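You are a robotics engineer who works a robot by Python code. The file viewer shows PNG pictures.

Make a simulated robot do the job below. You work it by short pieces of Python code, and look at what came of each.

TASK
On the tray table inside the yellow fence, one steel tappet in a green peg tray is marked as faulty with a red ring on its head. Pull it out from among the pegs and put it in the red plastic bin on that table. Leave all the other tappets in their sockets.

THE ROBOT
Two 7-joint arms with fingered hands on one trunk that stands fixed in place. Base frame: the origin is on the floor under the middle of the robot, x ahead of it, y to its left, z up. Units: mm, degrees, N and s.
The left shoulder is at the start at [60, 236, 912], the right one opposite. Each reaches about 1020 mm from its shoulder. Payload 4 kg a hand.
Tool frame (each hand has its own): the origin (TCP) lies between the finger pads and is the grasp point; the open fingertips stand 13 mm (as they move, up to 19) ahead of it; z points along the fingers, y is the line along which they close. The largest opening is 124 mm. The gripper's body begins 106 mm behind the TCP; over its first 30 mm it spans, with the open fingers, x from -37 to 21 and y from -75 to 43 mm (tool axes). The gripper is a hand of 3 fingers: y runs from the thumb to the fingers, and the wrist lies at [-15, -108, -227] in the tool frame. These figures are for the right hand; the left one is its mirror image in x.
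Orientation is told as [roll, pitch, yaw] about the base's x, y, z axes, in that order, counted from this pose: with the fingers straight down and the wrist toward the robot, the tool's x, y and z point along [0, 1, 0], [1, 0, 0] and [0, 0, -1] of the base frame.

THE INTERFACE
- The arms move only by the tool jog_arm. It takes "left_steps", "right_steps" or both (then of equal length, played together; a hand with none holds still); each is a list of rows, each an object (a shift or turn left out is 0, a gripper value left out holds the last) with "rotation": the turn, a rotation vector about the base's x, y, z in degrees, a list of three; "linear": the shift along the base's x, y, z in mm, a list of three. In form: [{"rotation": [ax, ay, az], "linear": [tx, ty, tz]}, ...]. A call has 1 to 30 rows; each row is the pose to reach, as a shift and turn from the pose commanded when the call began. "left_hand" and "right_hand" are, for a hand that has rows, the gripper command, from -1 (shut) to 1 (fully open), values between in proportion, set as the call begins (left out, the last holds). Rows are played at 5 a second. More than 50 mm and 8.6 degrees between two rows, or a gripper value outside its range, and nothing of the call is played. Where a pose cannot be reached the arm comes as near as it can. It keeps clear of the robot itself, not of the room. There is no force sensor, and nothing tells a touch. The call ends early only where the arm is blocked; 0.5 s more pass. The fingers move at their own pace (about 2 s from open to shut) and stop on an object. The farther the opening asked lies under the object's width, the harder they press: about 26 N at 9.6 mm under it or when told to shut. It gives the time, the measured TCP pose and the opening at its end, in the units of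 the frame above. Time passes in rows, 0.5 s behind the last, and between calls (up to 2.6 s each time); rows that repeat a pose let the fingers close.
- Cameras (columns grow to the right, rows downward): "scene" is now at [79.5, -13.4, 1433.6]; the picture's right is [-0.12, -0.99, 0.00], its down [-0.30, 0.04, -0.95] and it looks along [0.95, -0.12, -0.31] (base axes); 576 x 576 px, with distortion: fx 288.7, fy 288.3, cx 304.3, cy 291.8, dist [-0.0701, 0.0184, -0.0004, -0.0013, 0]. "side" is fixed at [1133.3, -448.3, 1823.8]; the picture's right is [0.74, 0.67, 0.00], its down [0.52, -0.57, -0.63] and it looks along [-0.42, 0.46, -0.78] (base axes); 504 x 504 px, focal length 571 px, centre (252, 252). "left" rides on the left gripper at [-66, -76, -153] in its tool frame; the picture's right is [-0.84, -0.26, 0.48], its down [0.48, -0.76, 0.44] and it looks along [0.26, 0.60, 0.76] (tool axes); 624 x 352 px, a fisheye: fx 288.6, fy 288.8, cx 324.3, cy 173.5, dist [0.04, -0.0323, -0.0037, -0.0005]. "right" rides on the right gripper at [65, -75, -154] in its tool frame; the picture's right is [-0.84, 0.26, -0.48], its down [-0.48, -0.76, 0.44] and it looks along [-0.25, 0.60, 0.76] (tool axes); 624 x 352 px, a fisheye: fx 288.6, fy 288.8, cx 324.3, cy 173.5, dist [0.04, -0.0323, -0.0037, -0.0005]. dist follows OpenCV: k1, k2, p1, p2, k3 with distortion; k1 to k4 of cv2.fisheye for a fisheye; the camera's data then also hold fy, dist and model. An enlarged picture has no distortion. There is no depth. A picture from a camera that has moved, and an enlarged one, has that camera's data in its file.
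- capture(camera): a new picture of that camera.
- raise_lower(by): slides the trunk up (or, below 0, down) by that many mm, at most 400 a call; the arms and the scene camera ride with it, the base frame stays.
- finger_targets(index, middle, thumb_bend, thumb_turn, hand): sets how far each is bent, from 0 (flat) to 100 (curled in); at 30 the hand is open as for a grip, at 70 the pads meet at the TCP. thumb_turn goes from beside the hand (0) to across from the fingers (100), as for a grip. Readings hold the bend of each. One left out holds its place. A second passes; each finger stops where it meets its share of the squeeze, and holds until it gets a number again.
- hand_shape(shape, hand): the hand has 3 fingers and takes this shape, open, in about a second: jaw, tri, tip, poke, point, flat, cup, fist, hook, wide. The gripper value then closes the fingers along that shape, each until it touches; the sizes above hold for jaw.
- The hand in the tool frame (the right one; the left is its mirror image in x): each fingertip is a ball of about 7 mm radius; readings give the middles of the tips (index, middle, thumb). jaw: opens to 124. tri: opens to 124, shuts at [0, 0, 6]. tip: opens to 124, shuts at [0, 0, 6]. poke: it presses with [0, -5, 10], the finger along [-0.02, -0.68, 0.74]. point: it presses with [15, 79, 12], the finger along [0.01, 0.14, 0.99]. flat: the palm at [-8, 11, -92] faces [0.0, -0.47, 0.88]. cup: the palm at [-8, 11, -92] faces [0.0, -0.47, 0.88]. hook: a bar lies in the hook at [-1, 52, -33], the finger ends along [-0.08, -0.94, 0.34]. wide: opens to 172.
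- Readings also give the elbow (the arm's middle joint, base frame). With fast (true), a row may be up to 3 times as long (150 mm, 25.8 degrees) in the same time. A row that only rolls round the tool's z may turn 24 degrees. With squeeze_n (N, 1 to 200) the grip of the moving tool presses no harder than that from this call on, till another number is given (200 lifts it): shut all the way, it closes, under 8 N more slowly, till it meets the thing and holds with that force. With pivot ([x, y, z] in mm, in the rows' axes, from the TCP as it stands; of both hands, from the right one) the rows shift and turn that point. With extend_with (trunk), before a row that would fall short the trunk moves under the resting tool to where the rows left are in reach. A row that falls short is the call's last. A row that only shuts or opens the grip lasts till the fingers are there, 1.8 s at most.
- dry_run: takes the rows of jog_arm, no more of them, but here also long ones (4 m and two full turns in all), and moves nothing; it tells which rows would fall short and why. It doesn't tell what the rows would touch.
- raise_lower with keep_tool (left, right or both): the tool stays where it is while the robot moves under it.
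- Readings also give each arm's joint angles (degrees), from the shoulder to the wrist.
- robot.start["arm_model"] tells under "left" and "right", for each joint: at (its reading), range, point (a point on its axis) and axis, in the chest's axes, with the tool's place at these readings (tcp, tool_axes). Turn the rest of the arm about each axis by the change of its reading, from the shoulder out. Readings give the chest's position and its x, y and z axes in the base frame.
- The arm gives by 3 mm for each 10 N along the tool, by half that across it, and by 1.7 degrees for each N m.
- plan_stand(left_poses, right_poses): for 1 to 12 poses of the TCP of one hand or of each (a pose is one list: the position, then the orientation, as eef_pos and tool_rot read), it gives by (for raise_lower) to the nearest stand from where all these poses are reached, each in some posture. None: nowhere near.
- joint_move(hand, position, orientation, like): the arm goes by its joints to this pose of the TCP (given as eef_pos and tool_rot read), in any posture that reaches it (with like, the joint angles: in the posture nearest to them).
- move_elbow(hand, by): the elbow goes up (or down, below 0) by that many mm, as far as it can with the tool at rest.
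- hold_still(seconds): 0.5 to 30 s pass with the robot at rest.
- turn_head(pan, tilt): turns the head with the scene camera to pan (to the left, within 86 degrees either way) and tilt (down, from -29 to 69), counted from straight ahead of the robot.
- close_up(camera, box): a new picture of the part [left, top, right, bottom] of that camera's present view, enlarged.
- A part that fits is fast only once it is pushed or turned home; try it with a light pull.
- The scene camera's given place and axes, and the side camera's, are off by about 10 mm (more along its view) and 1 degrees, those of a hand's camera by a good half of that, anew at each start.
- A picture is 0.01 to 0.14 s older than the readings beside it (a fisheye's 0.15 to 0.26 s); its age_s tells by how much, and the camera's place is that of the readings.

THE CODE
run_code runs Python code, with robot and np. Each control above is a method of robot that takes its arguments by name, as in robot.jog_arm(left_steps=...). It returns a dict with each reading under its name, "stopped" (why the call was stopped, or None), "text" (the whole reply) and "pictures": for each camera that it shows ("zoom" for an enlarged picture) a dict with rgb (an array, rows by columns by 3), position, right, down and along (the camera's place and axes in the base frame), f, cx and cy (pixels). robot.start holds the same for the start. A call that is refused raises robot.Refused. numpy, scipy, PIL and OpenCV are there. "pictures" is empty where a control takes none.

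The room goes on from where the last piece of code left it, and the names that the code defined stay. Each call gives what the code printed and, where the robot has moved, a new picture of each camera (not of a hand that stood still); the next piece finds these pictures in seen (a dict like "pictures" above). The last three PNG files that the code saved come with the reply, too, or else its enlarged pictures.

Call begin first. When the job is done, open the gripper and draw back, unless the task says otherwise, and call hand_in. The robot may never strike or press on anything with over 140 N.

Request:
begin()

```text
The code runs in /workdir/runs/start0.
t: 0.0
left_eef_pos: [579.7, 158.9, 1282.1]
left_tool_rot: [0.0, 0.1, 0.1]
left_gripper_width: 123.7
left_shape: jaw
left_bend: [30.0, 30.0, 30.0, 98.0]
left_fingertips: [[-8.0, 69.0, 5.0], [7.9, 68.5, 5.4], [0.4, -69.5, 2.3]]
left_joint angles: [-29.1, 17.4, 5.8, 51.2, -36.2, 87.2, 21.3]
left_elbow: [194.7, 285.7, 1283.9]
right_eef_pos: [622.7, -268.6, 1267.1]
right_tool_rot: [0.1, 0.1, 0.0]
right_gripper_width: 123.6
right_shape: jaw
right_bend: [30.0, 30.0, 30.0, 98.0]
right_fingertips: [[8.7, 69.5, 5.4], [-9.8, 69.0, 4.7], [-1.2, -69.0, 1.9]]
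right_joint angles: [-16.5, 18.5, 4.2, 45.1, -29.1, 84.8, 7.7]
right_elbow: [214.5, -315.5, 1272.0]
trunk travel left (down, up): [-275.0, 315.0]
chest position: [2.3, 1.3, 912.5]
chest axes: [[1.0, -0.0002, -0.0018], [0.0002, 1.0, 0.0002], [0.0018, -0.0002, 1.0]]
head pan, tilt: [-6.9, 17.7]
at 0 s; pictures: scene, right, left, side
```

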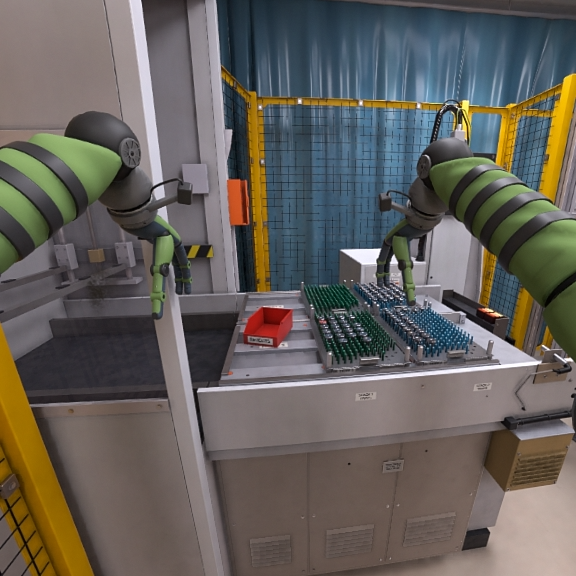

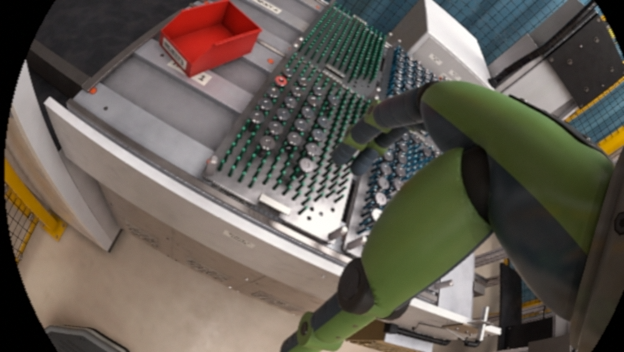

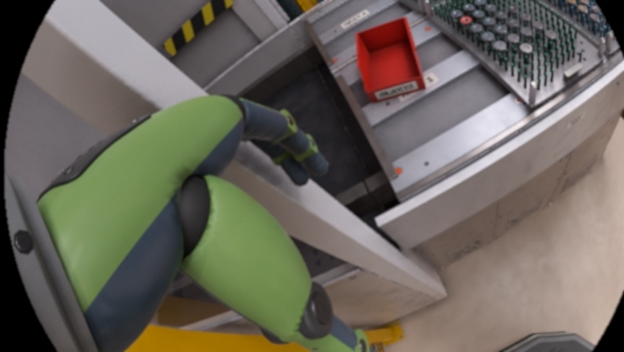

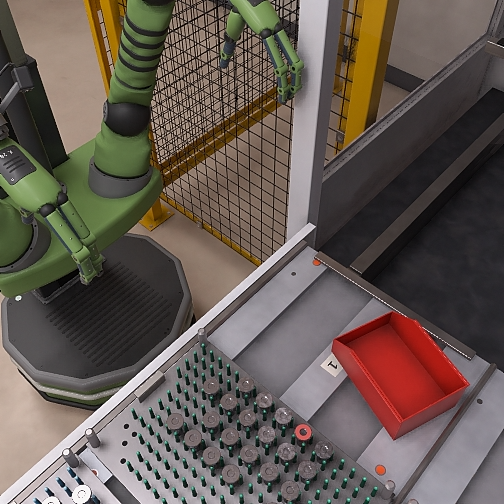

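```python
import cv2
from PIL import Image
print(robot.start.keys())
print(robot.start["arm_model"])
for k,p in robot.start["pictures"].items():
    print(k,{a:b for a,b in p.items() if a!='rgb'})
z1=robot.close_up(camera="side",box=[240,370,370,500])
z2=robot.close_up(camera="scene",box=[295,285,405,395])
z3=robot.close_up(camera="right",box=[230,40,350,160])
for z in (z1,z2,z3):
    p=z["pictures"]["zoom"]; print(p['rgb'].shape,{a:b for a,b in p.items() if a!='rgb'})
```

```text
dict_keys(['stopped', 'text', 't', 'left_eef_pos', 'left_tool_rot', 'left_gripper_width', 'left_shape', 'left_bend', 'left_fingertips', 'left_joint angles', 'left_elbow', 'right_eef_pos', 'right_tool_rot', 'right_gripper_width', 'right_shape', 'right_bend', 'right_fingertips', 'right_joint angles', 'right_elbow', 'trunk travel left (down, up)', 'chest position', 'chest axes', 'head pan, tilt', 'pictures', 'arm_model'])
{'left': {'at': [-29.09, 17.36, 5.78, 51.24, -36.18, 87.22, 21.26], 'range': [[-129.0, 129.0], [-84.0, 118.0], [-147.0, 147.0], [2.0, 147.0], [-164.0, 164.0], [-115.0, 115.0], [-172.0, 172.0]], 'point': [[58.7, 176.7, -161.3], [58.4, 235.8, 0.3], [89.3, 258.6, 113.3], [192.0, 287.5, 373.3], [272.4, 265.5, 466.7], [467.2, 174.0, 598.9], [509.5, 174.0, 543.1]], 'axis': [[-0.0017, 0.3431, 0.9393], [0.4868, 0.8208, -0.2989], [-0.259, -0.1912, -0.9468], [0.5683, 0.7624, -0.3095], [-0.7712, 0.3623, -0.5235], [0.2893, 0.9319, 0.2188], [-0.6038, 0.0003, 0.7971]], 'slides': [False, False, False, False, False, False, False], 'tcp': [575.4, 158.8, 372.4], 'tool_axes': [[0.0002, 1.0, -0.0002], [1.0, -0.0002, 0.0025], [0.0025, -0.0002, -1.0]]}, 'right': {'at': [-16.53, 18.53, 4.15, 45.1, -29.06, 84.78, 7.66], 'range': [[-129.0, 129.0], [-84.0, 118.0], [-147.0, 147.0], [2.0, 147.0], [-164.0,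 164.0], [-115.0, 115.0], [-172.0, 172.0]], 'point': [[58.7, -176.4, -161.2], [58.4, -235.4, 0.4], [94.5, -264.0, 110.4], [213.7, -314.1, 360.0], [297.6, -316.8, 452.9], [510.2, -283.3, 585.1], [552.4, -283.2, 529.3]], 'axis': [[0.0017, 0.3427, -0.9395], [-0.2851, 0.9006, 0.328], [0.303, -0.24, 0.9223], [-0.3502, 0.872, 0.342], [0.8417, 0.1328, 0.5234], [-0.1065, 0.9911, -0.0802], [0.6038, 0.0004, -0.7972]], 'slides': [False, False, False, False, False, False, False], 'tcp': [618.3, -268.1, 358.6], 'tool_axes': [[-0.0002, 1.0, 0.0003], [1.0, 0.0002, 0.0024], [0.0024, 0.0003, -1.0]]}}
scene {'position': array([  79.5,  -13.4, 1433.6]), 'right': array([-0.1212, -0.9926,  0.    ]), 'down': array([-0.3033,  0.037 , -0.9522]), 'along': array([ 0.9451, -0.1154, -0.3056]), 'f': 288.7, 'cx': 304.3, 'cy': 291.8, 'fy': 288.3, 'dist': array([-0.0701,  0.0184, -0.0004, -0.0013,  0.    ]), 'model': 'radial', 'age_s': 0.096}
right {'position': array([ 548.1, -204.8, 1422. ]), 'right': array([ 0.2573, -0.8379,  0.4814]), 'down': array([-0.7612, -0.4826, -0.4331]), 'along': array([ 0.5952, -0.2552, -0.762 ]), 'f': 288.6, 'cx': 324.3, 'cy': 173.5, 'fy': 288.8, 'dist': array([ 0.04  , -0.0323, -0.0037, -0.0005]), 'model': 'fisheye', 'age_s': 0.162}
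left {'position': array([ 505.6,   93.6, 1436.8]), 'right': array([-0.257 , -0.8377, -0.4819]), 'down': array([-0.7608,  0.483 , -0.4335]), 'along': array([ 0.5959,  0.2552, -0.7614]), 'f': 288.6, 'cx': 324.3, 'cy': 173.5, 'fy': 288.8, 'dist': array([ 0.04  , -0.0323, -0.0037, -0.0005]), 'model': 'fisheye', 'age_s': 0.218}
side {'position': array([1133.3, -448.3, 1823.8]), 'right': array([0.7385, 0.6742, 0.    ]), 'down': array([ 0.5246, -0.5747, -0.6281]), 'along': array([-0.4235,  0.4639, -0.7781]), 'f': 570.9, 'cx': 252.0, 'cy': 252.0, 'age_s': 0.093}
(504, 504, 3) {'position': array([1133.3, -448.3, 1823.8]), 'right': array([0.7385, 0.6742, 0.    ]), 'down': array([ 0.5246, -0.5747, -0.6281]), 'along': array([-0.4235,  0.4639, -0.7781]), 'f': 2213.3, 'cx': 46.5, 'cy': -457.5, 'age_s': 0.093}
(576, 576, 3) {'position': array([  79.5,  -13.4, 1433.6]), 'right': array([-0.1212, -0.9926,  0.    ]), 'down': array([-0.3033,  0.037 , -0.9522]), 'along': array([ 0.9451, -0.1154, -0.3056]), 'f': 1483.3, 'cx': 48.1, 'cy': 35.2, 'age_s': 0.096}
(624, 624, 3) {'position': array([ 548.1, -204.8, 1422. ]), 'right': array([ 0.2573, -0.8379,  0.4814]), 'down': array([-0.7612, -0.4826, -0.4331]), 'along': array([ 0.5952, -0.2552, -0.762 ]), 'f': 1338.6, 'cx': 490.6, 'cy': 686.5, 'age_s': 0.162}
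at 0 s; pictures: 002_zoom.png, 003_zoom.png, 004_zoom.png
```

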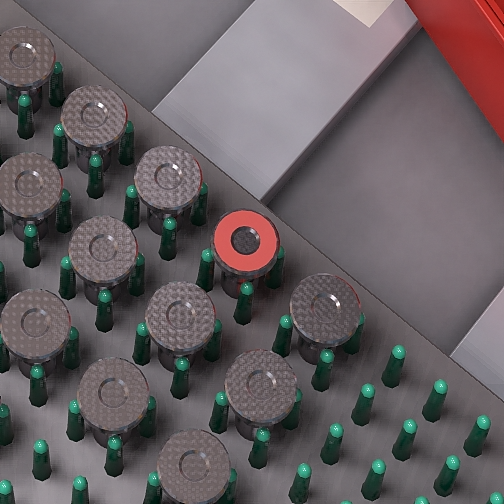

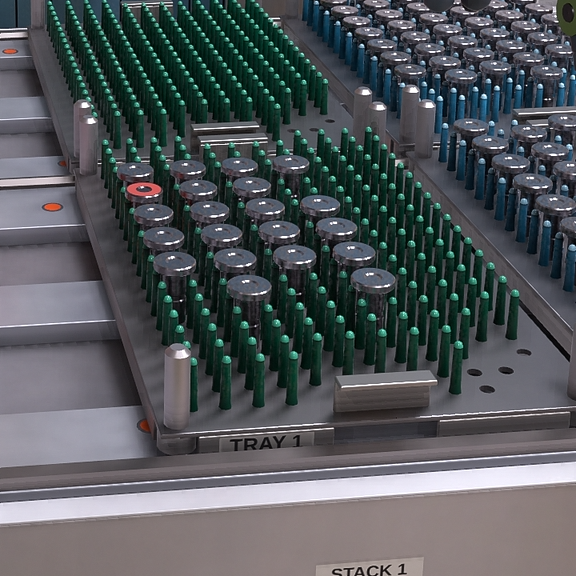

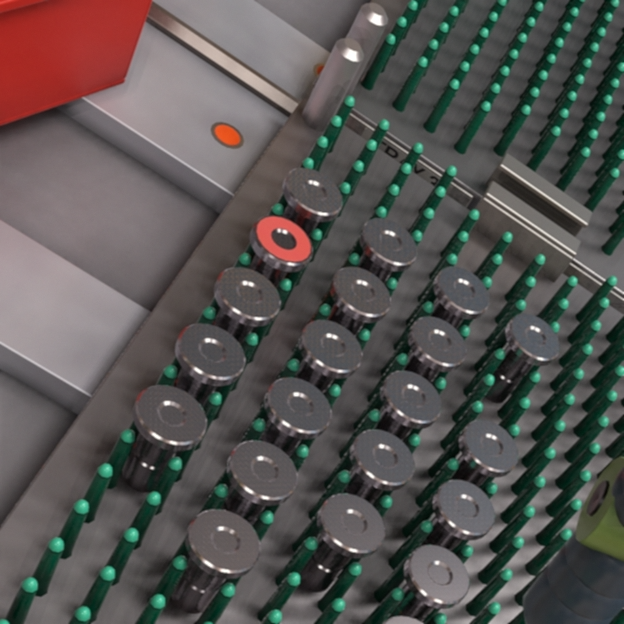

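```python
def ray(p,u,v):
    fx=p['f'];fy=p.get('fy',fx)
    K=np.array([[fx,0,p['cx']],[0,fy,p['cy']],[0,0,1.]])
    pt=np.array([[[u,v]]],float)
    if p.get('model')=='fisheye':
        x,y=cv2.fisheye.undistortPoints(pt,K,np.array(p['dist'],float).reshape(4,1))[0,0]
    elif p.get('model')=='radial':
        x,y=cv2.undistortPoints(pt,K,np.array(p['dist'],float))[0,0]
    else:
        x,y=(u-p['cx'])/fx,(v-p['cy'])/fy
    d=x*np.array(p['right'])+y*np.array(p['down'])+np.array(p['along'])
    return np.array(p['position'],float),d/np.linalg.norm(d)
def proj(p,X):
    X=np.atleast_2d(np.array(X,float))-p['position']
    c=np.stack([X@p['right'],X@p['down'],X@p['along']],1)
    fx=p['f'];fy=p.get('fy',fx)
    K=np.array([[fx,0,p['cx']],[0,fy,p['cy']],[0,0,1.]])
    if p.get('model')=='fisheye':
        return cv2.fisheye.projectPoints(c.reshape(-1,1,3),np.zeros(3),np.zeros(3),K,np.array(p['dist'],float))[0].reshape(-1,2)
    d=np.array(p['dist'],float) if p.get('model')=='radial' else None
    return cv2.projectPoints(c,np.zeros(3),np.zeros(3),K,d)[0].reshape(-1,2)
def tri(rs):
    A=np.zeros((3,3));b=np.zeros(3)
    for o,d in rs:
        M=np.eye(3)-np.outer(d,d);A+=M;b+=M@o
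    X=np.linalg.solve(A,b)
    return X,[round(float(np.linalg.norm(np.cross(X-o,d))),1) for o,d in rs]
def onz(r,z):
    o,d=r;return o+d*(z-o[2])/d[2]
Z1,Z2,Z3=[z["pictures"]["zoom"] for z in (z1,z2,z3)]
z4=robot.close_up(camera="left",box=[430,0,530,100]);Z4=z4["pictures"]["zoom"]
z5=robot.close_up(camera="side",box=[320,295,480,455]);Z5=z5["pictures"]["zoom"]
z6=robot.close_up(camera="scene",box=[225,285,315,375]);Z6=z6["pictures"]["zoom"]
np.set_printoptions(precision=1,suppress=True)
print(tri([ray(Z1,245.5,240),ray(Z2,143.5,189),ray(Z3,282,239)]))
print(tri([ray(Z1,324,306),ray(Z2,136,169),ray(Z3,313,192)]))
print(tri([ray(Z1,168,176),ray(Z2,153,211),ray(Z3,247,292)]))
print(tri([ray(Z1,180,313),ray(Z2,198,186),ray(Z3,361,290)]))
S0=robot.start['pictures']
```

```text
(array([ 980.6, -182.1, 1042.1]), [8.3, 11.0, 8.2])
(array([1015.9, -182.7, 1042.2]), [9.0, 11.7, 8.4])
(array([ 944.3, -181.8, 1041.8]), [7.7, 10.3, 7.7])
(array([ 979.9, -218.7, 1042.6]), [8.7, 11.1, 8.4])
at 0 s; pictures: 005_zoom.png, 006_zoom.png, 007_zoom.png
```

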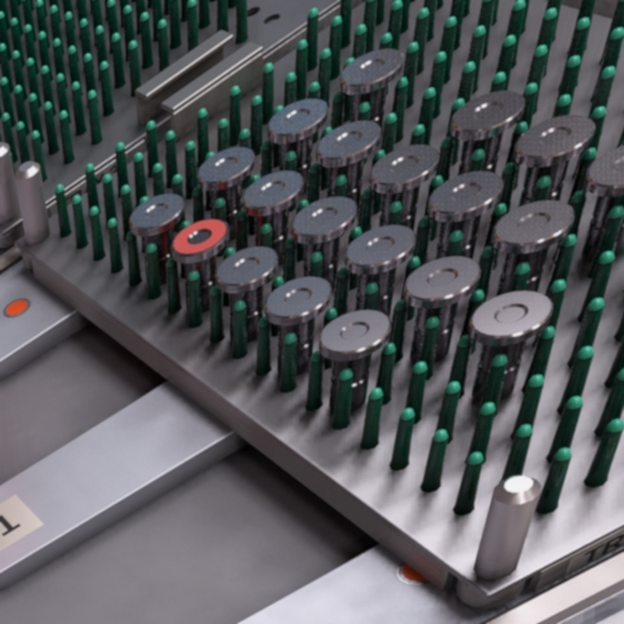

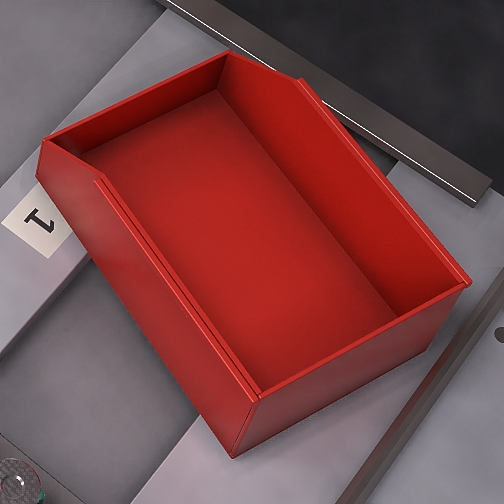

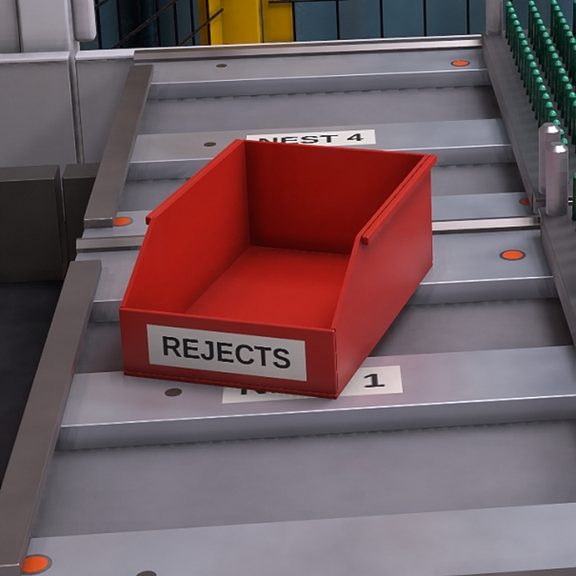

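```python
from scipy.spatial.transform import Rotation as Rot
R0=np.array([[0,1,0],[1,0,0],[0,0,-1.]]).T
def R_from(rpy): return Rot.from_euler('xyz',rpy,degrees=True).as_matrix()@R0
def rpy_from(R): return Rot.from_matrix(R@R0.T).as_euler('xyz',degrees=True)
print(tri([ray(Z1,245.5,240),ray(Z2,143.5,189),ray(Z3,282,239),ray(Z4,200,237)]))
print(tri([ray(Z3,282,239),ray(Z4,200,237)]))
for yaw in (-45,0,45,55):
    for tilt in (0,10,15,20,25,30):
        R=Rot.from_euler('y',-tilt,degrees=True).as_matrix()@R_from([0,0,yaw])
        r=robot.plan_stand(right_poses=[[980,-182,1045]+list(rpy_from(R))])
        print(yaw,tilt,r['text'][:200].replace('\n',' '))
for sh in ('tip','tri','jaw'):
    r=robot.hand_shape(shape=sh,hand='right'); print(sh,r['right_bend'],r['right_fingertips'])
```

```text
(array([ 979.9, -182.9, 1043.3]), [8.7, 11.3, 7.5, 2.7])
(array([ 981.5, -185.2, 1047.1]), [3.3, 3.3])
-45 0 by: None
-45 10 by: None
-45 15 by: None
-45 20 by: None
-45 25 by: None
-45 30 by: None
0 0 by: None
0 10 by: None
0 15 by: None
0 20 by: None
0 25 by: 200.0
0 30 by: 200.0
45 0 by: None
45 10 by: None
45 15 by: None
45 20 by: None
45 25 by: None
45 30 by: None
55 0 by: None
55 10 by: None
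55 15 by: None
55 20 by: None
55 25 by: None
55 30 by: None
tip [30.0, 91.0, 30.0, 98.0] [[0.3, 69.2, 4.9], [-9.3, -7.3, -55.1], [-1.2, -69.0, 1.9]]
tri [30.0, 33.0, 30.0, 98.0] [[8.2, 69.2, 5.6], [-8.8, 65.4, 5.3], [-1.2, -69.0, 1.9]]
jaw [30.0, 30.0, 30.0, 98.0] [[8.2, 69.2, 5.6], [-9.1, 68.7, 5.1], [-1.2, -69.0, 1.9]]
at 3 s; pictures: scene, side
```

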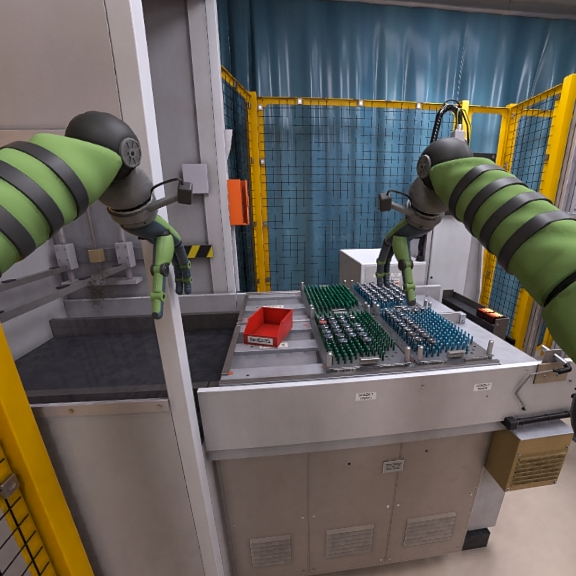

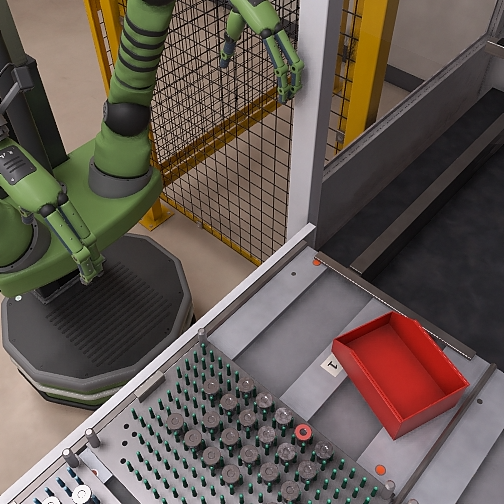

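```python
AM=robot.start['arm_model']['right']
def fk(q,AM=AM,full=False):
    R=np.eye(3);t=np.zeros(3);pts=[]
    for i in range(7):
        a=np.array(AM['axis'][i]);a=a/np.linalg.norm(a);p=np.array(AM['point'][i])
        pts.append(R@p+t)
        Ri=Rot.from_rotvec(a*np.radians(q[i]-AM['at'][i])).as_matrix()
        t=t+R@(p-Ri@p);R=R@Ri
    P=R@np.array(AM['tcp'])+t;Rt=R@np.array(AM['tool_axes']).T
    return (P,Rt,pts) if full else (P,Rt)
q=np.array(AM['at'])
for e in (2,10,15,20,25,30,45):
    q2=q.copy();q2[3]=e
    P,Rt,pts=fk(q2,full=True);print(e,np.linalg.norm(pts[5]-pts[1]),Rt.T@(pts[5]-P))
def Rgrasp(yaw,ty,tx=0):
    # yaw about z, then lean about tool y (ty) and tool x (tx)
    return R_from([0,0,yaw])@Rot.from_euler('y',ty,degrees=True).as_matrix()@Rot.from_euler('x',tx,degrees=True).as_matrix()
T=np.array([981,-184,1045.])
for yaw in (-90,-60,-45,-30,0,30,45,60,90):
    for ty in (0,20,30,40,50,60):
        s=np.sign(yaw) if yaw else 1
        out=[]
        for tx in (0,-10,-20,-30):
            R=Rgrasp(yaw,-s*ty,tx)
            W=T+R@np.array([-15,-108,-227])
            sh=np.array([60,-235,min(1227,W[2])])
            out.append((round(np.linalg.norm(W-sh)),round(W[2])))
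        print(yaw,ty,out,R[:,2].round(2))
```

```text
2 770.3126362805328 [ -15.1 -107.6 -226.8]
10 772.984687180537 [ -15.1 -107.6 -226.8]
15 772.7445745330895 [ -15.1 -107.6 -226.8]
20 771.035164981939 [ -15.1 -107.6 -226.8]
25 767.859723606906 [ -15.1 -107.6 -226.8]
30 763.2243159650618 [ -15.1 -107.6 -226.8]
45 740.6606896083291 [ -15.1 -107.6 -226.8]
-90 0 [(921, 1272), (927, 1250), (935, 1221), (942, 1188)] [ 0.  -0.5 -0.9]
-90 20 [(845, 1253), (860, 1232), (877, 1206), (896, 1174)] [ 0.3 -0.5 -0.8]
-90 30 [(810, 1234), (829, 1215), (852, 1190), (876, 1161)] [ 0.4 -0.5 -0.8]
-90 40 [(780, 1209), (802, 1192), (829, 1170), (858, 1145)] [ 0.6 -0.5 -0.7]
-90 50 [(754, 1179), (780, 1165), (810, 1147), (843, 1125)] [ 0.7 -0.5 -0.6]
-90 60 [(734, 1146), (762, 1134), (795, 1120), (831, 1103)] [ 0.8 -0.5 -0.4]
-60 0 [(866, 1272), (853, 1250), (842, 1221), (835, 1188)] [ 0.2 -0.4 -0.9]
-60 20 [(794, 1253), (787, 1232), (785, 1206), (789, 1174)] [ 0.5 -0.3 -0.8]
-60 30 [(762, 1234), (758, 1215), (760, 1190), (768, 1161)] [ 0.6 -0.2 -0.8]
-60 40 [(734, 1209), (732, 1192), (737, 1170), (750, 1145)] [ 0.7 -0.1 -0.7]
-60 50 [(710, 1179), (710, 1165), (719, 1147), (735, 1125)] [ 0.8 -0.1 -0.6]
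-60 60 [(692, 1146), (693, 1134), (704, 1120), (723, 1103)] [ 0.9 -0.1 -0.4]
-45 0 [(843, 1272), (820, 1250), (801, 1221), (787, 1188)] [ 0.3 -0.3 -0.9]
-45 20 [(783, 1253), (764, 1232), (752, 1206), (746, 1174)] [ 0.6 -0.1 -0.8]
-45 30 [(756, 1234), (740, 1215), (731, 1190), (728, 1161)] [ 0.7 -0.1 -0.8]
-45 40 [(734, 1209), (719, 1192), (712, 1170), (713, 1145)] [ 0.8  0.  -0.7]
-45 50 [(715, 1179), (701, 1165), (696, 1147), (700, 1125)] [ 0.8  0.1 -0.6]
-45 60 [(701, 1146), (688, 1134), (684, 1120), (690, 1103)] [ 0.9  0.2 -0.4]
-30 0 [(826, 1272), (795, 1250), (769, 1221), (748, 1188)] [ 0.4 -0.2 -0.9]
-30 20 [(782, 1253), (754, 1232), (733, 1206), (717, 1174)] [ 0.6  0.  -0.8]
-30 30 [(764, 1234), (737, 1215), (717, 1190), (704, 1161)] [ 0.7  0.1 -0.8]
-30 40 [(749, 1209), (723, 1192), (704, 1170), (693, 1145)] [ 0.7  0.2 -0.7]
-30 50 [(738, 1179), (712, 1165), (694, 1147), (684, 1125)] [ 0.8  0.3 -0.6]
-30 60 [(729, 1146), (703, 1134), (686, 1120), (677, 1103)] [ 0.8  0.4 -0.4]
0 0 [(815, 1272), (776, 1250), (743, 1221), (715, 1188)] [ 0.5  0.  -0.9]
0 20 [(822, 1263), (783, 1243), (748, 1216), (719, 1184)] [ 0.5 -0.3 -0.8]
0 30 [(827, 1249), (788, 1230), (753, 1205), (722, 1176)] [ 0.5 -0.4 -0.8]
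0 40 [(834, 1229), (794, 1212), (757, 1190), (726, 1164)] [ 0.5 -0.6 -0.7]
0 50 [(841, 1202), (800, 1188), (763, 1170), (730, 1148)] [ 0.5 -0.7 -0.6]
0 60 [(848, 1171), (806, 1160), (767, 1146), (733, 1129)] [ 0.5 -0.8 -0.4]
30 0 [(836, 1272), (803, 1250), (775, 1221), (752, 1188)] [ 0.4  0.2 -0.9]
30 20 [(798, 1263), (767, 1243), (743, 1216), (725, 1184)] [ 0.6 -0.  -0.8]
30 30 [(782, 1249), (752, 1230), (729, 1205), (713, 1176)] [ 0.7 -0.1 -0.8]
30 40 [(769, 1229), (739, 1212), (717, 1190), (702, 1164)] [ 0.7 -0.2 -0.7]
30 50 [(758, 1202), (729, 1188), (707, 1170), (693, 1148)] [ 0.8 -0.3 -0.6]
30 60 [(750, 1171), (721, 1160), (699, 1146), (685, 1129)] [ 0.8 -0.4 -0.4]
45 0 [(857, 1272), (831, 1250), (810, 1221), (792, 1188)] [ 0.3  0.3 -0.9]
45 20 [(801, 1263), (779, 1243), (763, 1216), (753, 1184)] [ 0.6  0.1 -0.8]
45 30 [(775, 1249), (755, 1230), (742, 1205), (735, 1176)] [ 0.7  0.1 -0.8]
45 40 [(753, 1229), (734, 1212), (722, 1190), (719, 1164)] [ 0.8 -0.  -0.7]
45 50 [(734, 1202), (716, 1188), (706, 1170), (705, 1148)] [ 0.8 -0.1 -0.6]
45 60 [(719, 1171), (701, 1160), (692, 1146), (693, 1129)] [ 0.9 -0.2 -0.4]
60 0 [(883, 1272), (865, 1250), (852, 1221), (842, 1188)] [ 0.2  0.4 -0.9]
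60 20 [(813, 1263), (801, 1243), (796, 1216), (795, 1184)] [ 0.5  0.3 -0.8]
60 30 [(780, 1249), (771, 1230), (769, 1205), (773, 1176)] [ 0.6  0.2 -0.8]
60 40 [(751, 1229), (744, 1212), (745, 1190), (753, 1164)] [ 0.7  0.1 -0.7]
60 50 [(726, 1202), (721, 1188), (724, 1170), (735, 1148)] [ 0.8  0.1 -0.6]
60 60 [(705, 1171), (701, 1160), (706, 1146), (720, 1129)] [ 0.9  0.1 -0.4]
90 0 [(939, 1272), (941, 1250), (945, 1221), (949, 1188)] [ 0.   0.5 -0.9]
90 20 [(860, 1263), (870, 1243), (884, 1216), (900, 1184)] [ 0.3  0.5 -0.8]
90 30 [(823, 1249), (837, 1230), (855, 1205), (877, 1176)] [ 0.4  0.5 -0.8]
90 40 [(789, 1229), (806, 1212), (829, 1190), (855, 1164)] [ 0.6  0.5 -0.7]
90 50 [(759, 1202), (780, 1188), (806, 1170), (836, 1148)] [ 0.7  0.5 -0.6]
90 60 [(734, 1171), (757, 1160), (786, 1146), (820, 1129)] [ 0.8  0.5 -0.4]
at 3 s; pictures: none, as the robot has not moved
```

```python
ims=[]
for pan,tilt in ((0,-25),(55,0),(-55,10)):
    r=robot.turn_head(pan=pan,tilt=tilt)
    p=r['pictures'].get('scene') or robot.capture(camera='scene')['pictures']['scene']
    ims.append(p['rgb'])
Image.fromarray(np.hstack(ims)).save('look.png')
r=robot.turn_head(pan=-8,tilt=25)
```

```text
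at 10 s; pictures: scene, side, look.png
```

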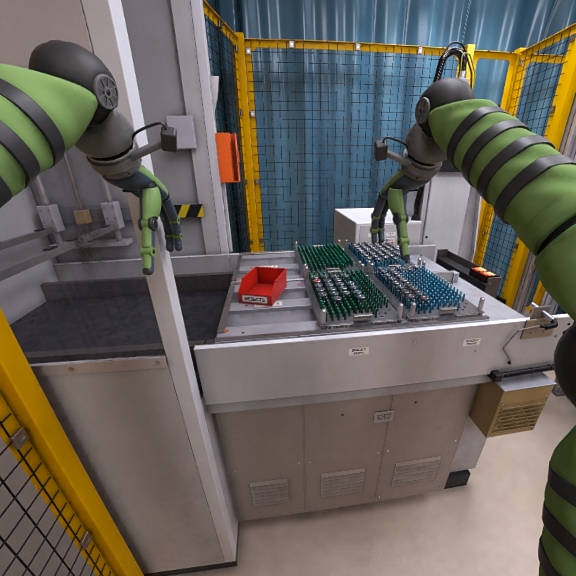

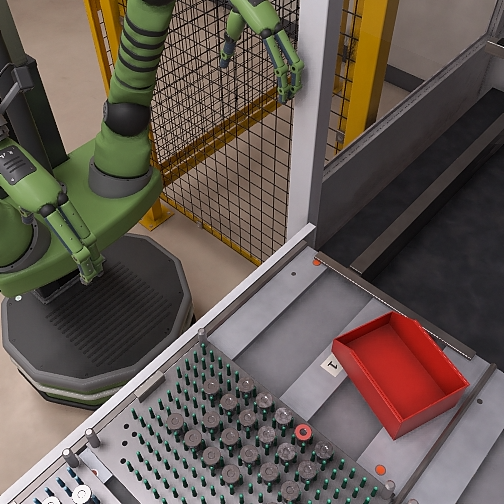

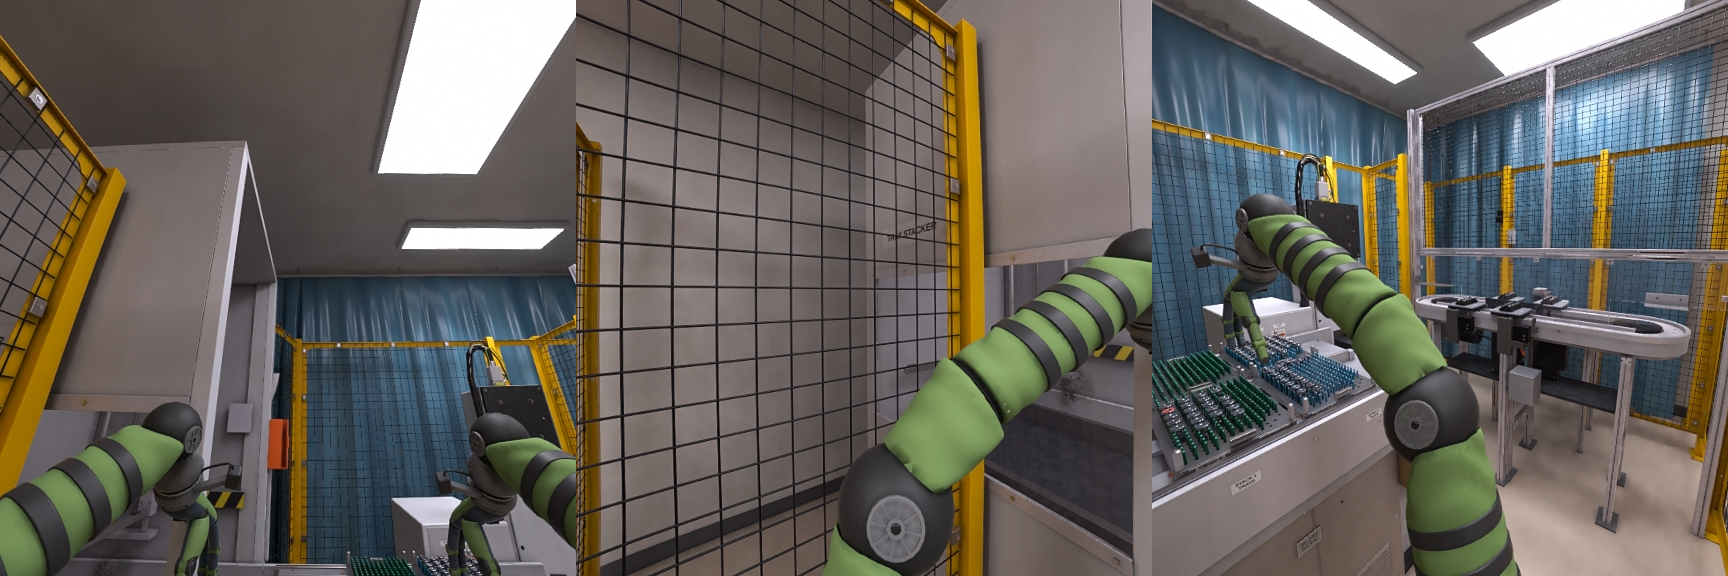

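```python
p=seen['scene']
print('post foot',onz(ray(p,236,567),0), onz(ray(p,238,521),0))
def show(r,h='right'):
    print(r['stopped'],'t',r['t'],r[h+'_eef_pos'],r[h+'_tool_rot'],'w',r[h+'_gripper_width'],'q',r[h+'_joint angles'],'elb',r[h+'_elbow'],'chest',r['chest position'])
r=robot.jog_arm(left_steps=[{'linear':[-20*i,0,0]} for i in (1,2,3)]);show(r,'left')
r=robot.raise_lower(by=280);show(r);show(r,'left')
```

```text
post foot [613.1 175.7   0. ] [776.8 177.3   0. ]
None t 11.5 [518.1, 159.4, 1283.7] [0.0, 0.1, 0.1] w 123.7 q [-31.5, 8.4, 6.7, 63.2, -36.9, 86.9, 26.0] elb [138.5, 316.8, 1295.1] chest [2.1, 1.4, 912.5]
None t 15.4 [622.4, -268.5, 1546.4] [0.1, 0.2, 0.0] w 123.9 q [-16.6, 18.6, 4.0, 44.9, -29.0, 84.9, 7.6] elb [214.0, -313.5, 1546.9] chest [2.6, 0.5, 1190.3]
None t 15.4 [519.4, 159.5, 1562.3] [0.0, 0.1, 0.1] w 123.7 q [-31.3, 8.4, 6.9, 63.2, -36.9, 86.9, 26.0] elb [143.4, 314.4, 1572.8] chest [2.6, 0.5, 1190.3]
at 15 s; pictures: scene, right, left, side
```

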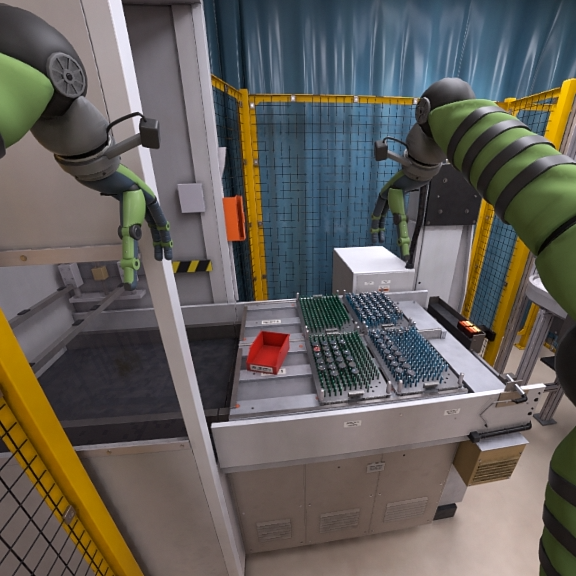

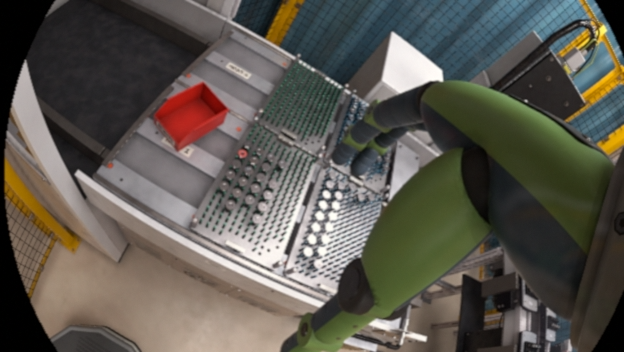

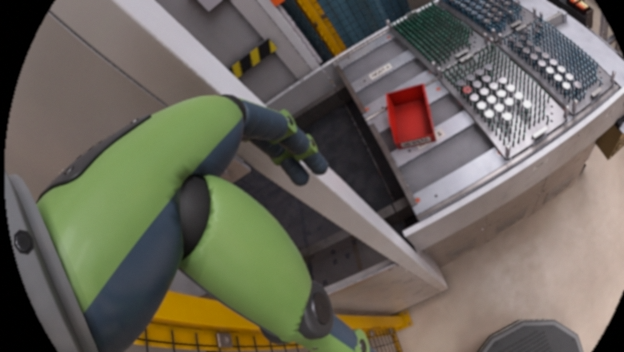

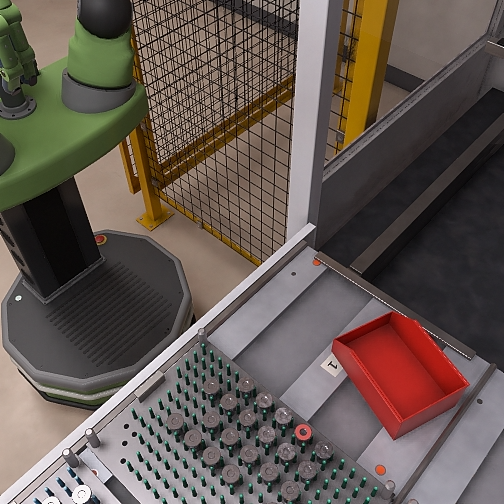

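```python
last=r
def pose(r=None):
    r=r or last
    return np.array(r['right_eef_pos'],float),R_from(r['right_tool_rot'])
def rows_to(P,R,step=30,astep=5,P0=None,Rs=None):
    if P0 is None: P0,Rs=pose()
    d=np.array(P,float)-P0; rv=Rot.from_matrix(R@Rs.T).as_rotvec(degrees=True)
    n=int(max(1,np.ceil(np.linalg.norm(d)/step),np.ceil(np.linalg.norm(rv)/astep)))
    return [{'linear':[float(x) for x in d*i/n],'rotation':[float(x) for x in rv*i/n]} for i in range(1,n+1)]
def go(P,R,step=30,astep=5,**kw):
    global last
    last=robot.jog_arm(right_steps=rows_to(P,R,step,astep),**kw);show(last);return last
def shift(d,step=10,extra=0,**kw):
    global last
    d=np.array(d,float);n=int(max(1,np.ceil(np.linalg.norm(d)/step)))
    rows=[{'linear':[float(x) for x in d*i/n]} for i in range(1,n+1)]
    last=robot.jog_arm(right_steps=rows+[rows[-1]]*extra,**kw);show(last);return last
def Rg(yaw,ty,tx=0):
    return Rot.from_euler('z',yaw,degrees=True).as_matrix()@R0@Rot.from_euler('y',ty,degrees=True).as_matrix()@Rot.from_euler('x',tx,degrees=True).as_matrix()
np.set_printoptions(precision=2,suppress=True)
for args in ((-45,30,0),(-45,30,-10),(-45,25,-10),(-45,20,-15),(-40,30,-5),(45,-30,-10),(45,-35,-5),(45,-35,0)):
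    R=Rg(*args)
    print(args,R[:,2],[robot.plan_stand(right_poses=[[981,-184,z]+list(rpy_from(R))])['text'] for z in (1045,1110)])
R=Rg(-45,30,-10)
print(robot.dry_run(right_steps=rows_to([940,-184,1200],R))['text'])
```

```text
(-45, 30, 0) [ 0.35  0.35 -0.87] ['by: None', 'by: None']
(-45, 30, -10) [ 0.47  0.23 -0.85] ['by: None', 'by: None']
(-45, 25, -10) [ 0.42  0.17 -0.89] ['by: None', 'by: None']
(-45, 20, -15) [ 0.42  0.05 -0.91] ['by: None', 'by: None']
(-40, 30, -5) [ 0.39  0.33 -0.86] ['by: None', 'by: None']
(45, -30, -10) [ 0.47 -0.23 -0.85] ['by: None', 'by: None']
(45, -35, -5) [ 0.47 -0.34 -0.82] ['by: None', 'by: None']
(45, -35, 0) [ 0.41 -0.41 -0.82] ['by: None', 'by: None']
every row is in reach
right fingertips at the last pose, as now bent (base frame): [[990.0, -230.0, 1213.0], [980.0, -241.0, 1204.0], [896.0, -131.0, 1190.0]]
at 15 s; pictures: scene, side
```

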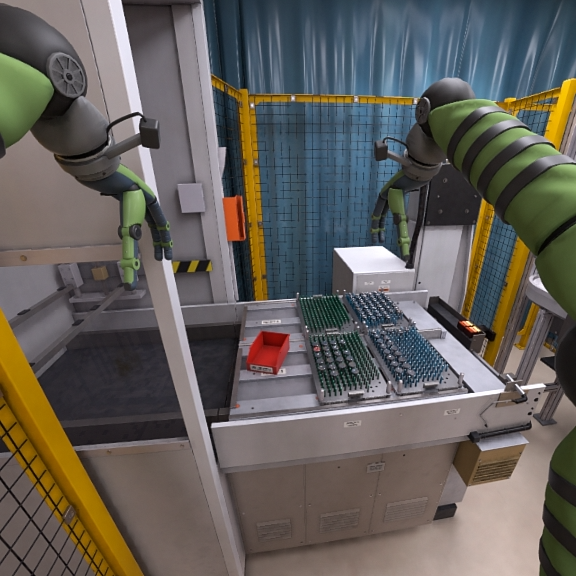

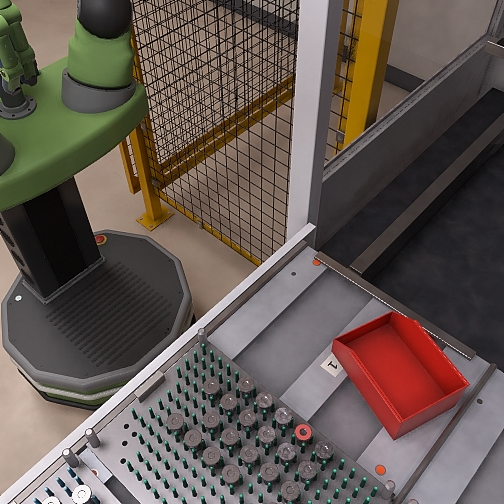

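```python
for args in ((-45,30,0),(-45,30,-10),(-45,25,-10),(-45,20,-15),(-45,35,-10),(-45,40,-5),(-45,40,-10),(45,-30,-10),(45,-35,-10),(45,-40,-10)):
    R=Rg(*args)
    P0,Rs=pose()
    rows=rows_to([940,-184,1200],R,step=100,astep=20)
    rv=rows[-1]['rotation']
    for P in ([981,-184,1110],[981,-184,1045]):
        rows.append({'linear':list(map(float,np.array(P)-P0)),'rotation':rv})
    W=np.array([981,-184,1045])+R@np.array([-15,-108,-227])
    print(args,round(np.linalg.norm(W-[60,-235,1190])),len(rows),robot.dry_run(right_steps=rows)['text'][:400])
```

```text
(-45, 30, 0) 757 7 every row is in reach
right fingertips at the last pose, as now bent (base frame): [[1035.0, -226.0, 1047.0], [1025.0, -236.0, 1039.0], [932.0, -134.0, 1045.0]]
(-45, 30, -10) 740 7 every row is in reach
right fingertips at the last pose, as now bent (base frame): [[1031.0, -230.0, 1058.0], [1021.0, -241.0, 1049.0], [937.0, -131.0, 1035.0]]
(-45, 25, -10) 753 7 every row is in reach
right fingertips at the last pose, as now bent (base frame): [[1032.0, -230.0, 1057.0], [1021.0, -240.0, 1050.0], [937.0, -132.0, 1034.0]]
(-45, 20, -15) 758 7 every row is in reach
right fingertips at the last pose, as now bent (base frame): [[1030.0, -230.0, 1062.0], [1019.0, -241.0, 1057.0], [938.0, -132.0, 1028.0]]
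(-45, 35, -10) 729 7 every row is in reach
right fingertips at the last pose, as now bent (base frame): [[1030.0, -231.0, 1058.0], [1021.0, -241.0, 1048.0], [938.0, -130.0, 1036.0]]
(-45, 40, -5) 725 7 every row is in reach
right fingertips at the last pose, as now bent (base frame): [[1033.0, -229.0, 1053.0], [1024.0, -238.0, 1042.0], [935.0, -132.0, 1041.0]]
(-45, 40, -10) 719 7 every row is in reach
right fingertips at the last pose, as now bent (base frame): [[1030.0, -231.0, 1058.0], [1021.0, -241.0, 1047.0], [939.0, -130.0, 1036.0]]
(45, -30, -10) 756 7 every row is in reach
right fingertips at the last pose, as now bent (base frame): [[1021.0, -128.0, 1050.0], [1032.0, -138.0, 1058.0], [937.0, -237.0, 1035.0]]
(45, -35, -10) 745 7 every row is in reach
right fingertips at the last pose, as now bent (base frame): [[1021.0, -128.0, 1049.0], [1031.0, -137.0, 1058.0], [938.0, -237.0, 1036.0]]
(45, -40, -10) 734 7 every row is in reach
right fingertips at the last pose, as now bent (base frame): [[1021.0, -128.0, 1048.0], [1030.0, -137.0, 1059.0], [939.0, -238.0, 1036.0]]
at 15 s; pictures: scene, side
```

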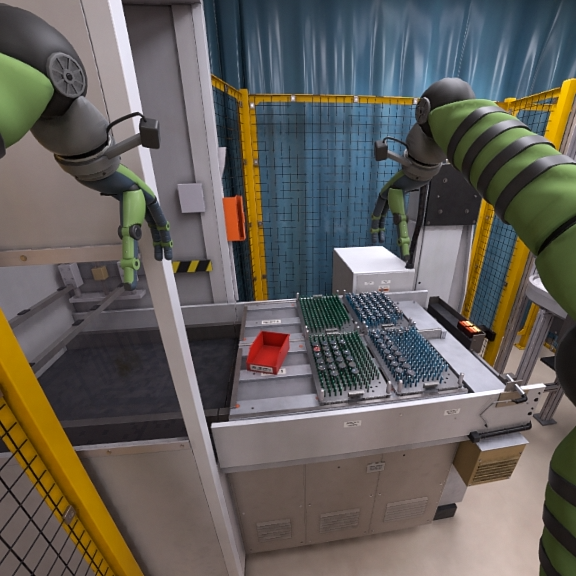

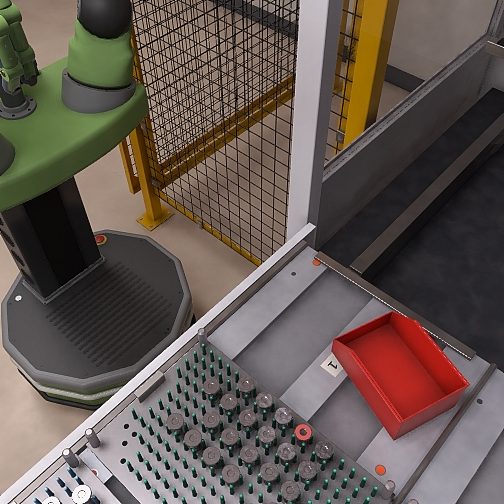

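```python
RG=Rg(-45,32,0)
go([940,-184,1200],RG)
r=robot.hand_shape(shape='tip',hand='right')
last=robot.jog_arm(right_steps=[{'linear':[0,0,0]}]*8,right_hand=-0.4);show(last);print(last['right_fingertips'],last['right_bend'])
```

```text
None t 19.4 [940.9, -184.1, 1200.4] [31.8, -0.2, -45.1] w 123.9 q [-13.8, 53.9, -14.4, 48.0, -29.5, 36.4, 74.4] elb [398.4, -237.9, 1407.1] chest [2.8, -0.2, 1191.0]
None t 24.6 [940.3, -183.9, 1202.3] [31.7, -0.2, -45.1] w 38.9 q [-13.9, 53.7, -14.3, 48.1, -29.4, 36.5, 74.3] elb [393.4, -236.8, 1411.9] chest [2.8, -0.2, 1191.0]
[[0.0, 25.9, 5.2], [-9.2, -7.0, -58.4], [1.2, -28.0, 7.9]] [58.0, 93.0, 57.0, 100.0]
at 25 s; pictures: scene, right, side
```

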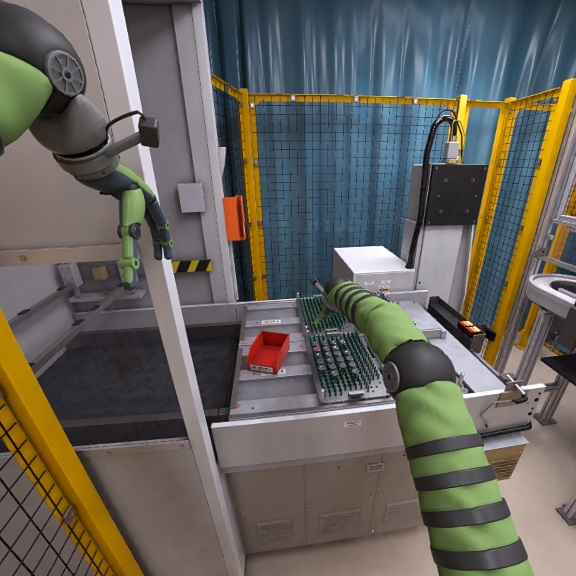

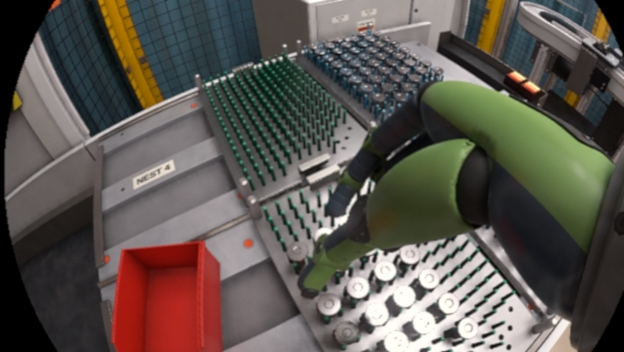

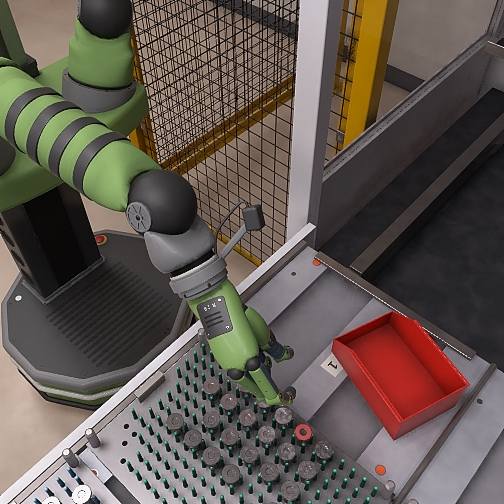

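```python
def zoom(cam,box):
    return robot.close_up(camera=cam,box=[int(round(b)) for b in box])['pictures']['zoom']
def tips(r=None):
    r=r or last
    P,R=pose(r);return P+np.array(r['right_fingertips'])@R.T
def overlay(p,pts,rad=7,col=(255,255,0)):
    im=np.ascontiguousarray(p['rgb']).copy()
    for X in pts:
        u=proj(p,X)[0];dist=(np.array(X)-p['position'])@p['along']
        cv2.circle(im,(int(u[0]*16),int(u[1]*16)),int(16*rad*p['f']/dist),col,1,cv2.LINE_AA,4)
        cv2.circle(im,(int(u[0]*16),int(u[1]*16)),16,col,-1,cv2.LINE_AA,4)
    return im
a=zoom('right',[270,170,410,310]);b=zoom('side',[220,320,330,430]);c=zoom('left',[400,20,520,140])
tp=tips();print(tp)
for n,p in (('a',a),('b',b),('c',c)):
    Image.fromarray(overlay(p,tp[[0,2]])).save(n+'.png')
```

```text
[[ 960.53 -200.33 1197.97]
 [ 907.97 -206.02 1247.13]
 [ 924.21 -160.43 1196.11]]
at 25 s; pictures: a.png, b.png, c.png
```

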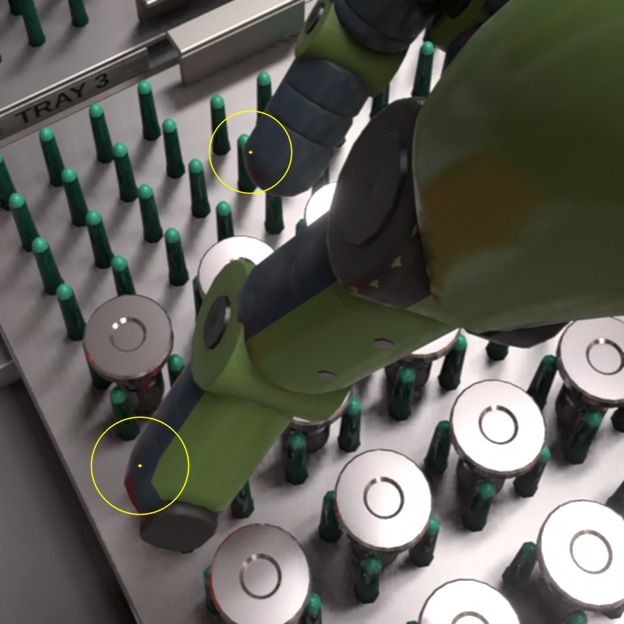

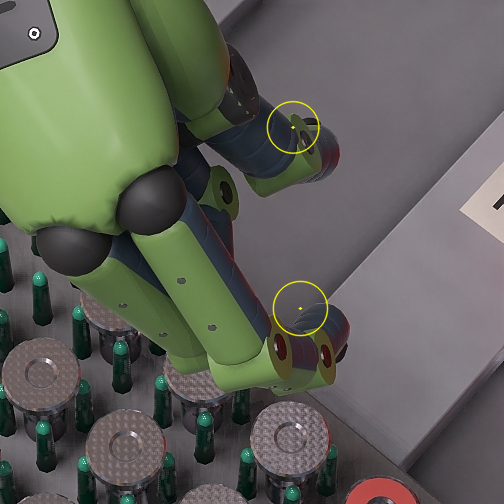

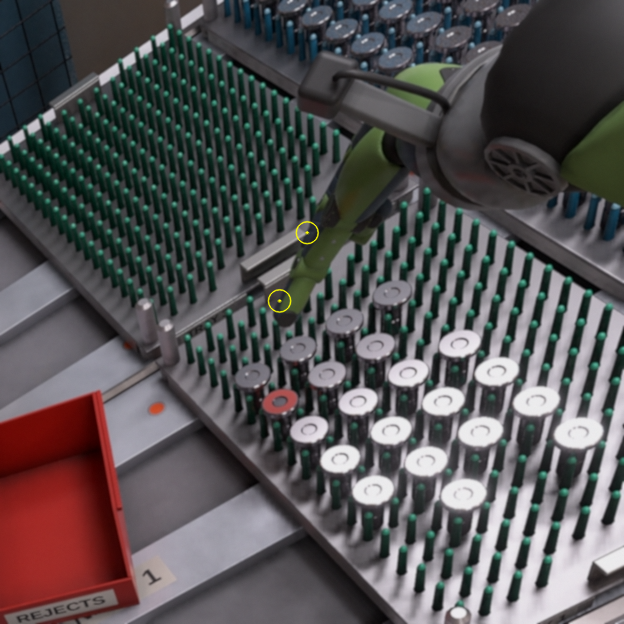

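```python
views=[]
def zoom_at(cam,X,half,p=None):
    p=p or robot.capture(camera=cam)['pictures'][cam]
    u=proj(p,X)[0];H,W=p['rgb'].shape[:2]
    if not(0<u[0]<W and 0<u[1]<H): return None
    l=min(max(0,u[0]-half),W-2*half);t=min(max(0,u[1]-half),H-2*half)
    return zoom(cam,[l,t,l+2*half,t+2*half])
p=seen['right']
dots0=[onz(ray(p,248,243),990),onz(ray(p,106,259),990),onz(ray(p,195,105),990)]
print(dots0)
def grab():
    global last
    last=robot.hold_still(seconds=0.6)
    p=robot.capture(camera='right')['pictures']['right']
    v={'r':last,'full':p,'z':[zoom_at('right',X,h,p) for X,h in [(T,60)]+[(d,35) for d in dots0]]}
    views.append(v);return v
robot.hand_shape(shape='jaw',hand='right')
last=robot.jog_arm(right_steps=[{'linear':[0,0,0]}]*6,right_hand=1)
grab()
plan=[([975,-175,1125],Rg(-45,32,0)),([950,-200,1130],Rg(-70,40,0)),([930,-200,1135],Rg(-20,15,-15)),([940,-215,1140],Rg(15,-10,-25)),([930,-230,1140],Rg(45,-30,-10))]
for P,R in plan:
    d=robot.dry_run(right_steps=rows_to(P,R))['text']
    if not d.startswith('every'): print(d);continue
    go(P,R);grab()
def sheet(ims,n=3,s=None):
    ims=[cv2.resize(i,s) if s else i for i in ims]
    while len(ims)%n: ims.append(np.zeros_like(ims[0]))
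    return Image.fromarray(np.vstack([np.hstack(ims[i:i+n]) for i in range(0,len(ims),n)]))
sheet([v['z'][0]['rgb'] for v in views]).save('a.png')
sheet([v['full']['rgb'] for v in views]).save('b.png')
```

```text
[array([1081.07, -131.68,  990.  ]), array([1168.44,  115.15,  990.  ]), array([1473.72, -137.14,  990.  ])]
None t 28.9 [972.7, -175.3, 1124.9] [32.2, 0.1, -45.0] w 116.3 q [-10.7, 64.1, -13.9, 38.9, -28.1, 34.6, 74.2] elb [430.1, -226.9, 1342.4] chest [2.9, -0.1, 1191.0]
None t 31.5 [951.1, -200.6, 1130.3] [39.9, -0.2, -69.9] w 116.3 q [-25.5, 62.1, -37.8, 56.0, -35.4, 31.3, 117.9] elb [398.3, -162.3, 1387.6] chest [2.9, 0.0, 1191.1]
None t 35.0 [930.0, -200.3, 1136.5] [15.7, -14.3, -24.1] w 116.3 q [-13.4, 52.9, -15.1, 60.2, -45.6, 21.0, 63.6] elb [395.3, -242.0, 1412.9] chest [2.8, -0.2, 1191.1]
None t 38.3 [939.6, -214.8, 1137.7] [-11.2, -24.4, 20.1] w 116.3 q [4.0, 51.1, 11.4, 63.0, -58.2, 9.4, 17.8] elb [395.9, -328.0, 1389.7] chest [2.8, -0.4, 1191.1]
None t 41.0 [931.3, -230.7, 1141.0] [-30.3, -9.0, 50.2] w 116.3 q [17.1, 57.4, 42.2, 56.1, -55.5, 30.0, -36.8] elb [402.4, -373.9, 1343.5] chest [2.9, -0.6, 1191.1]
at 42 s; pictures: scene, right, side, a.png, b.png
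```

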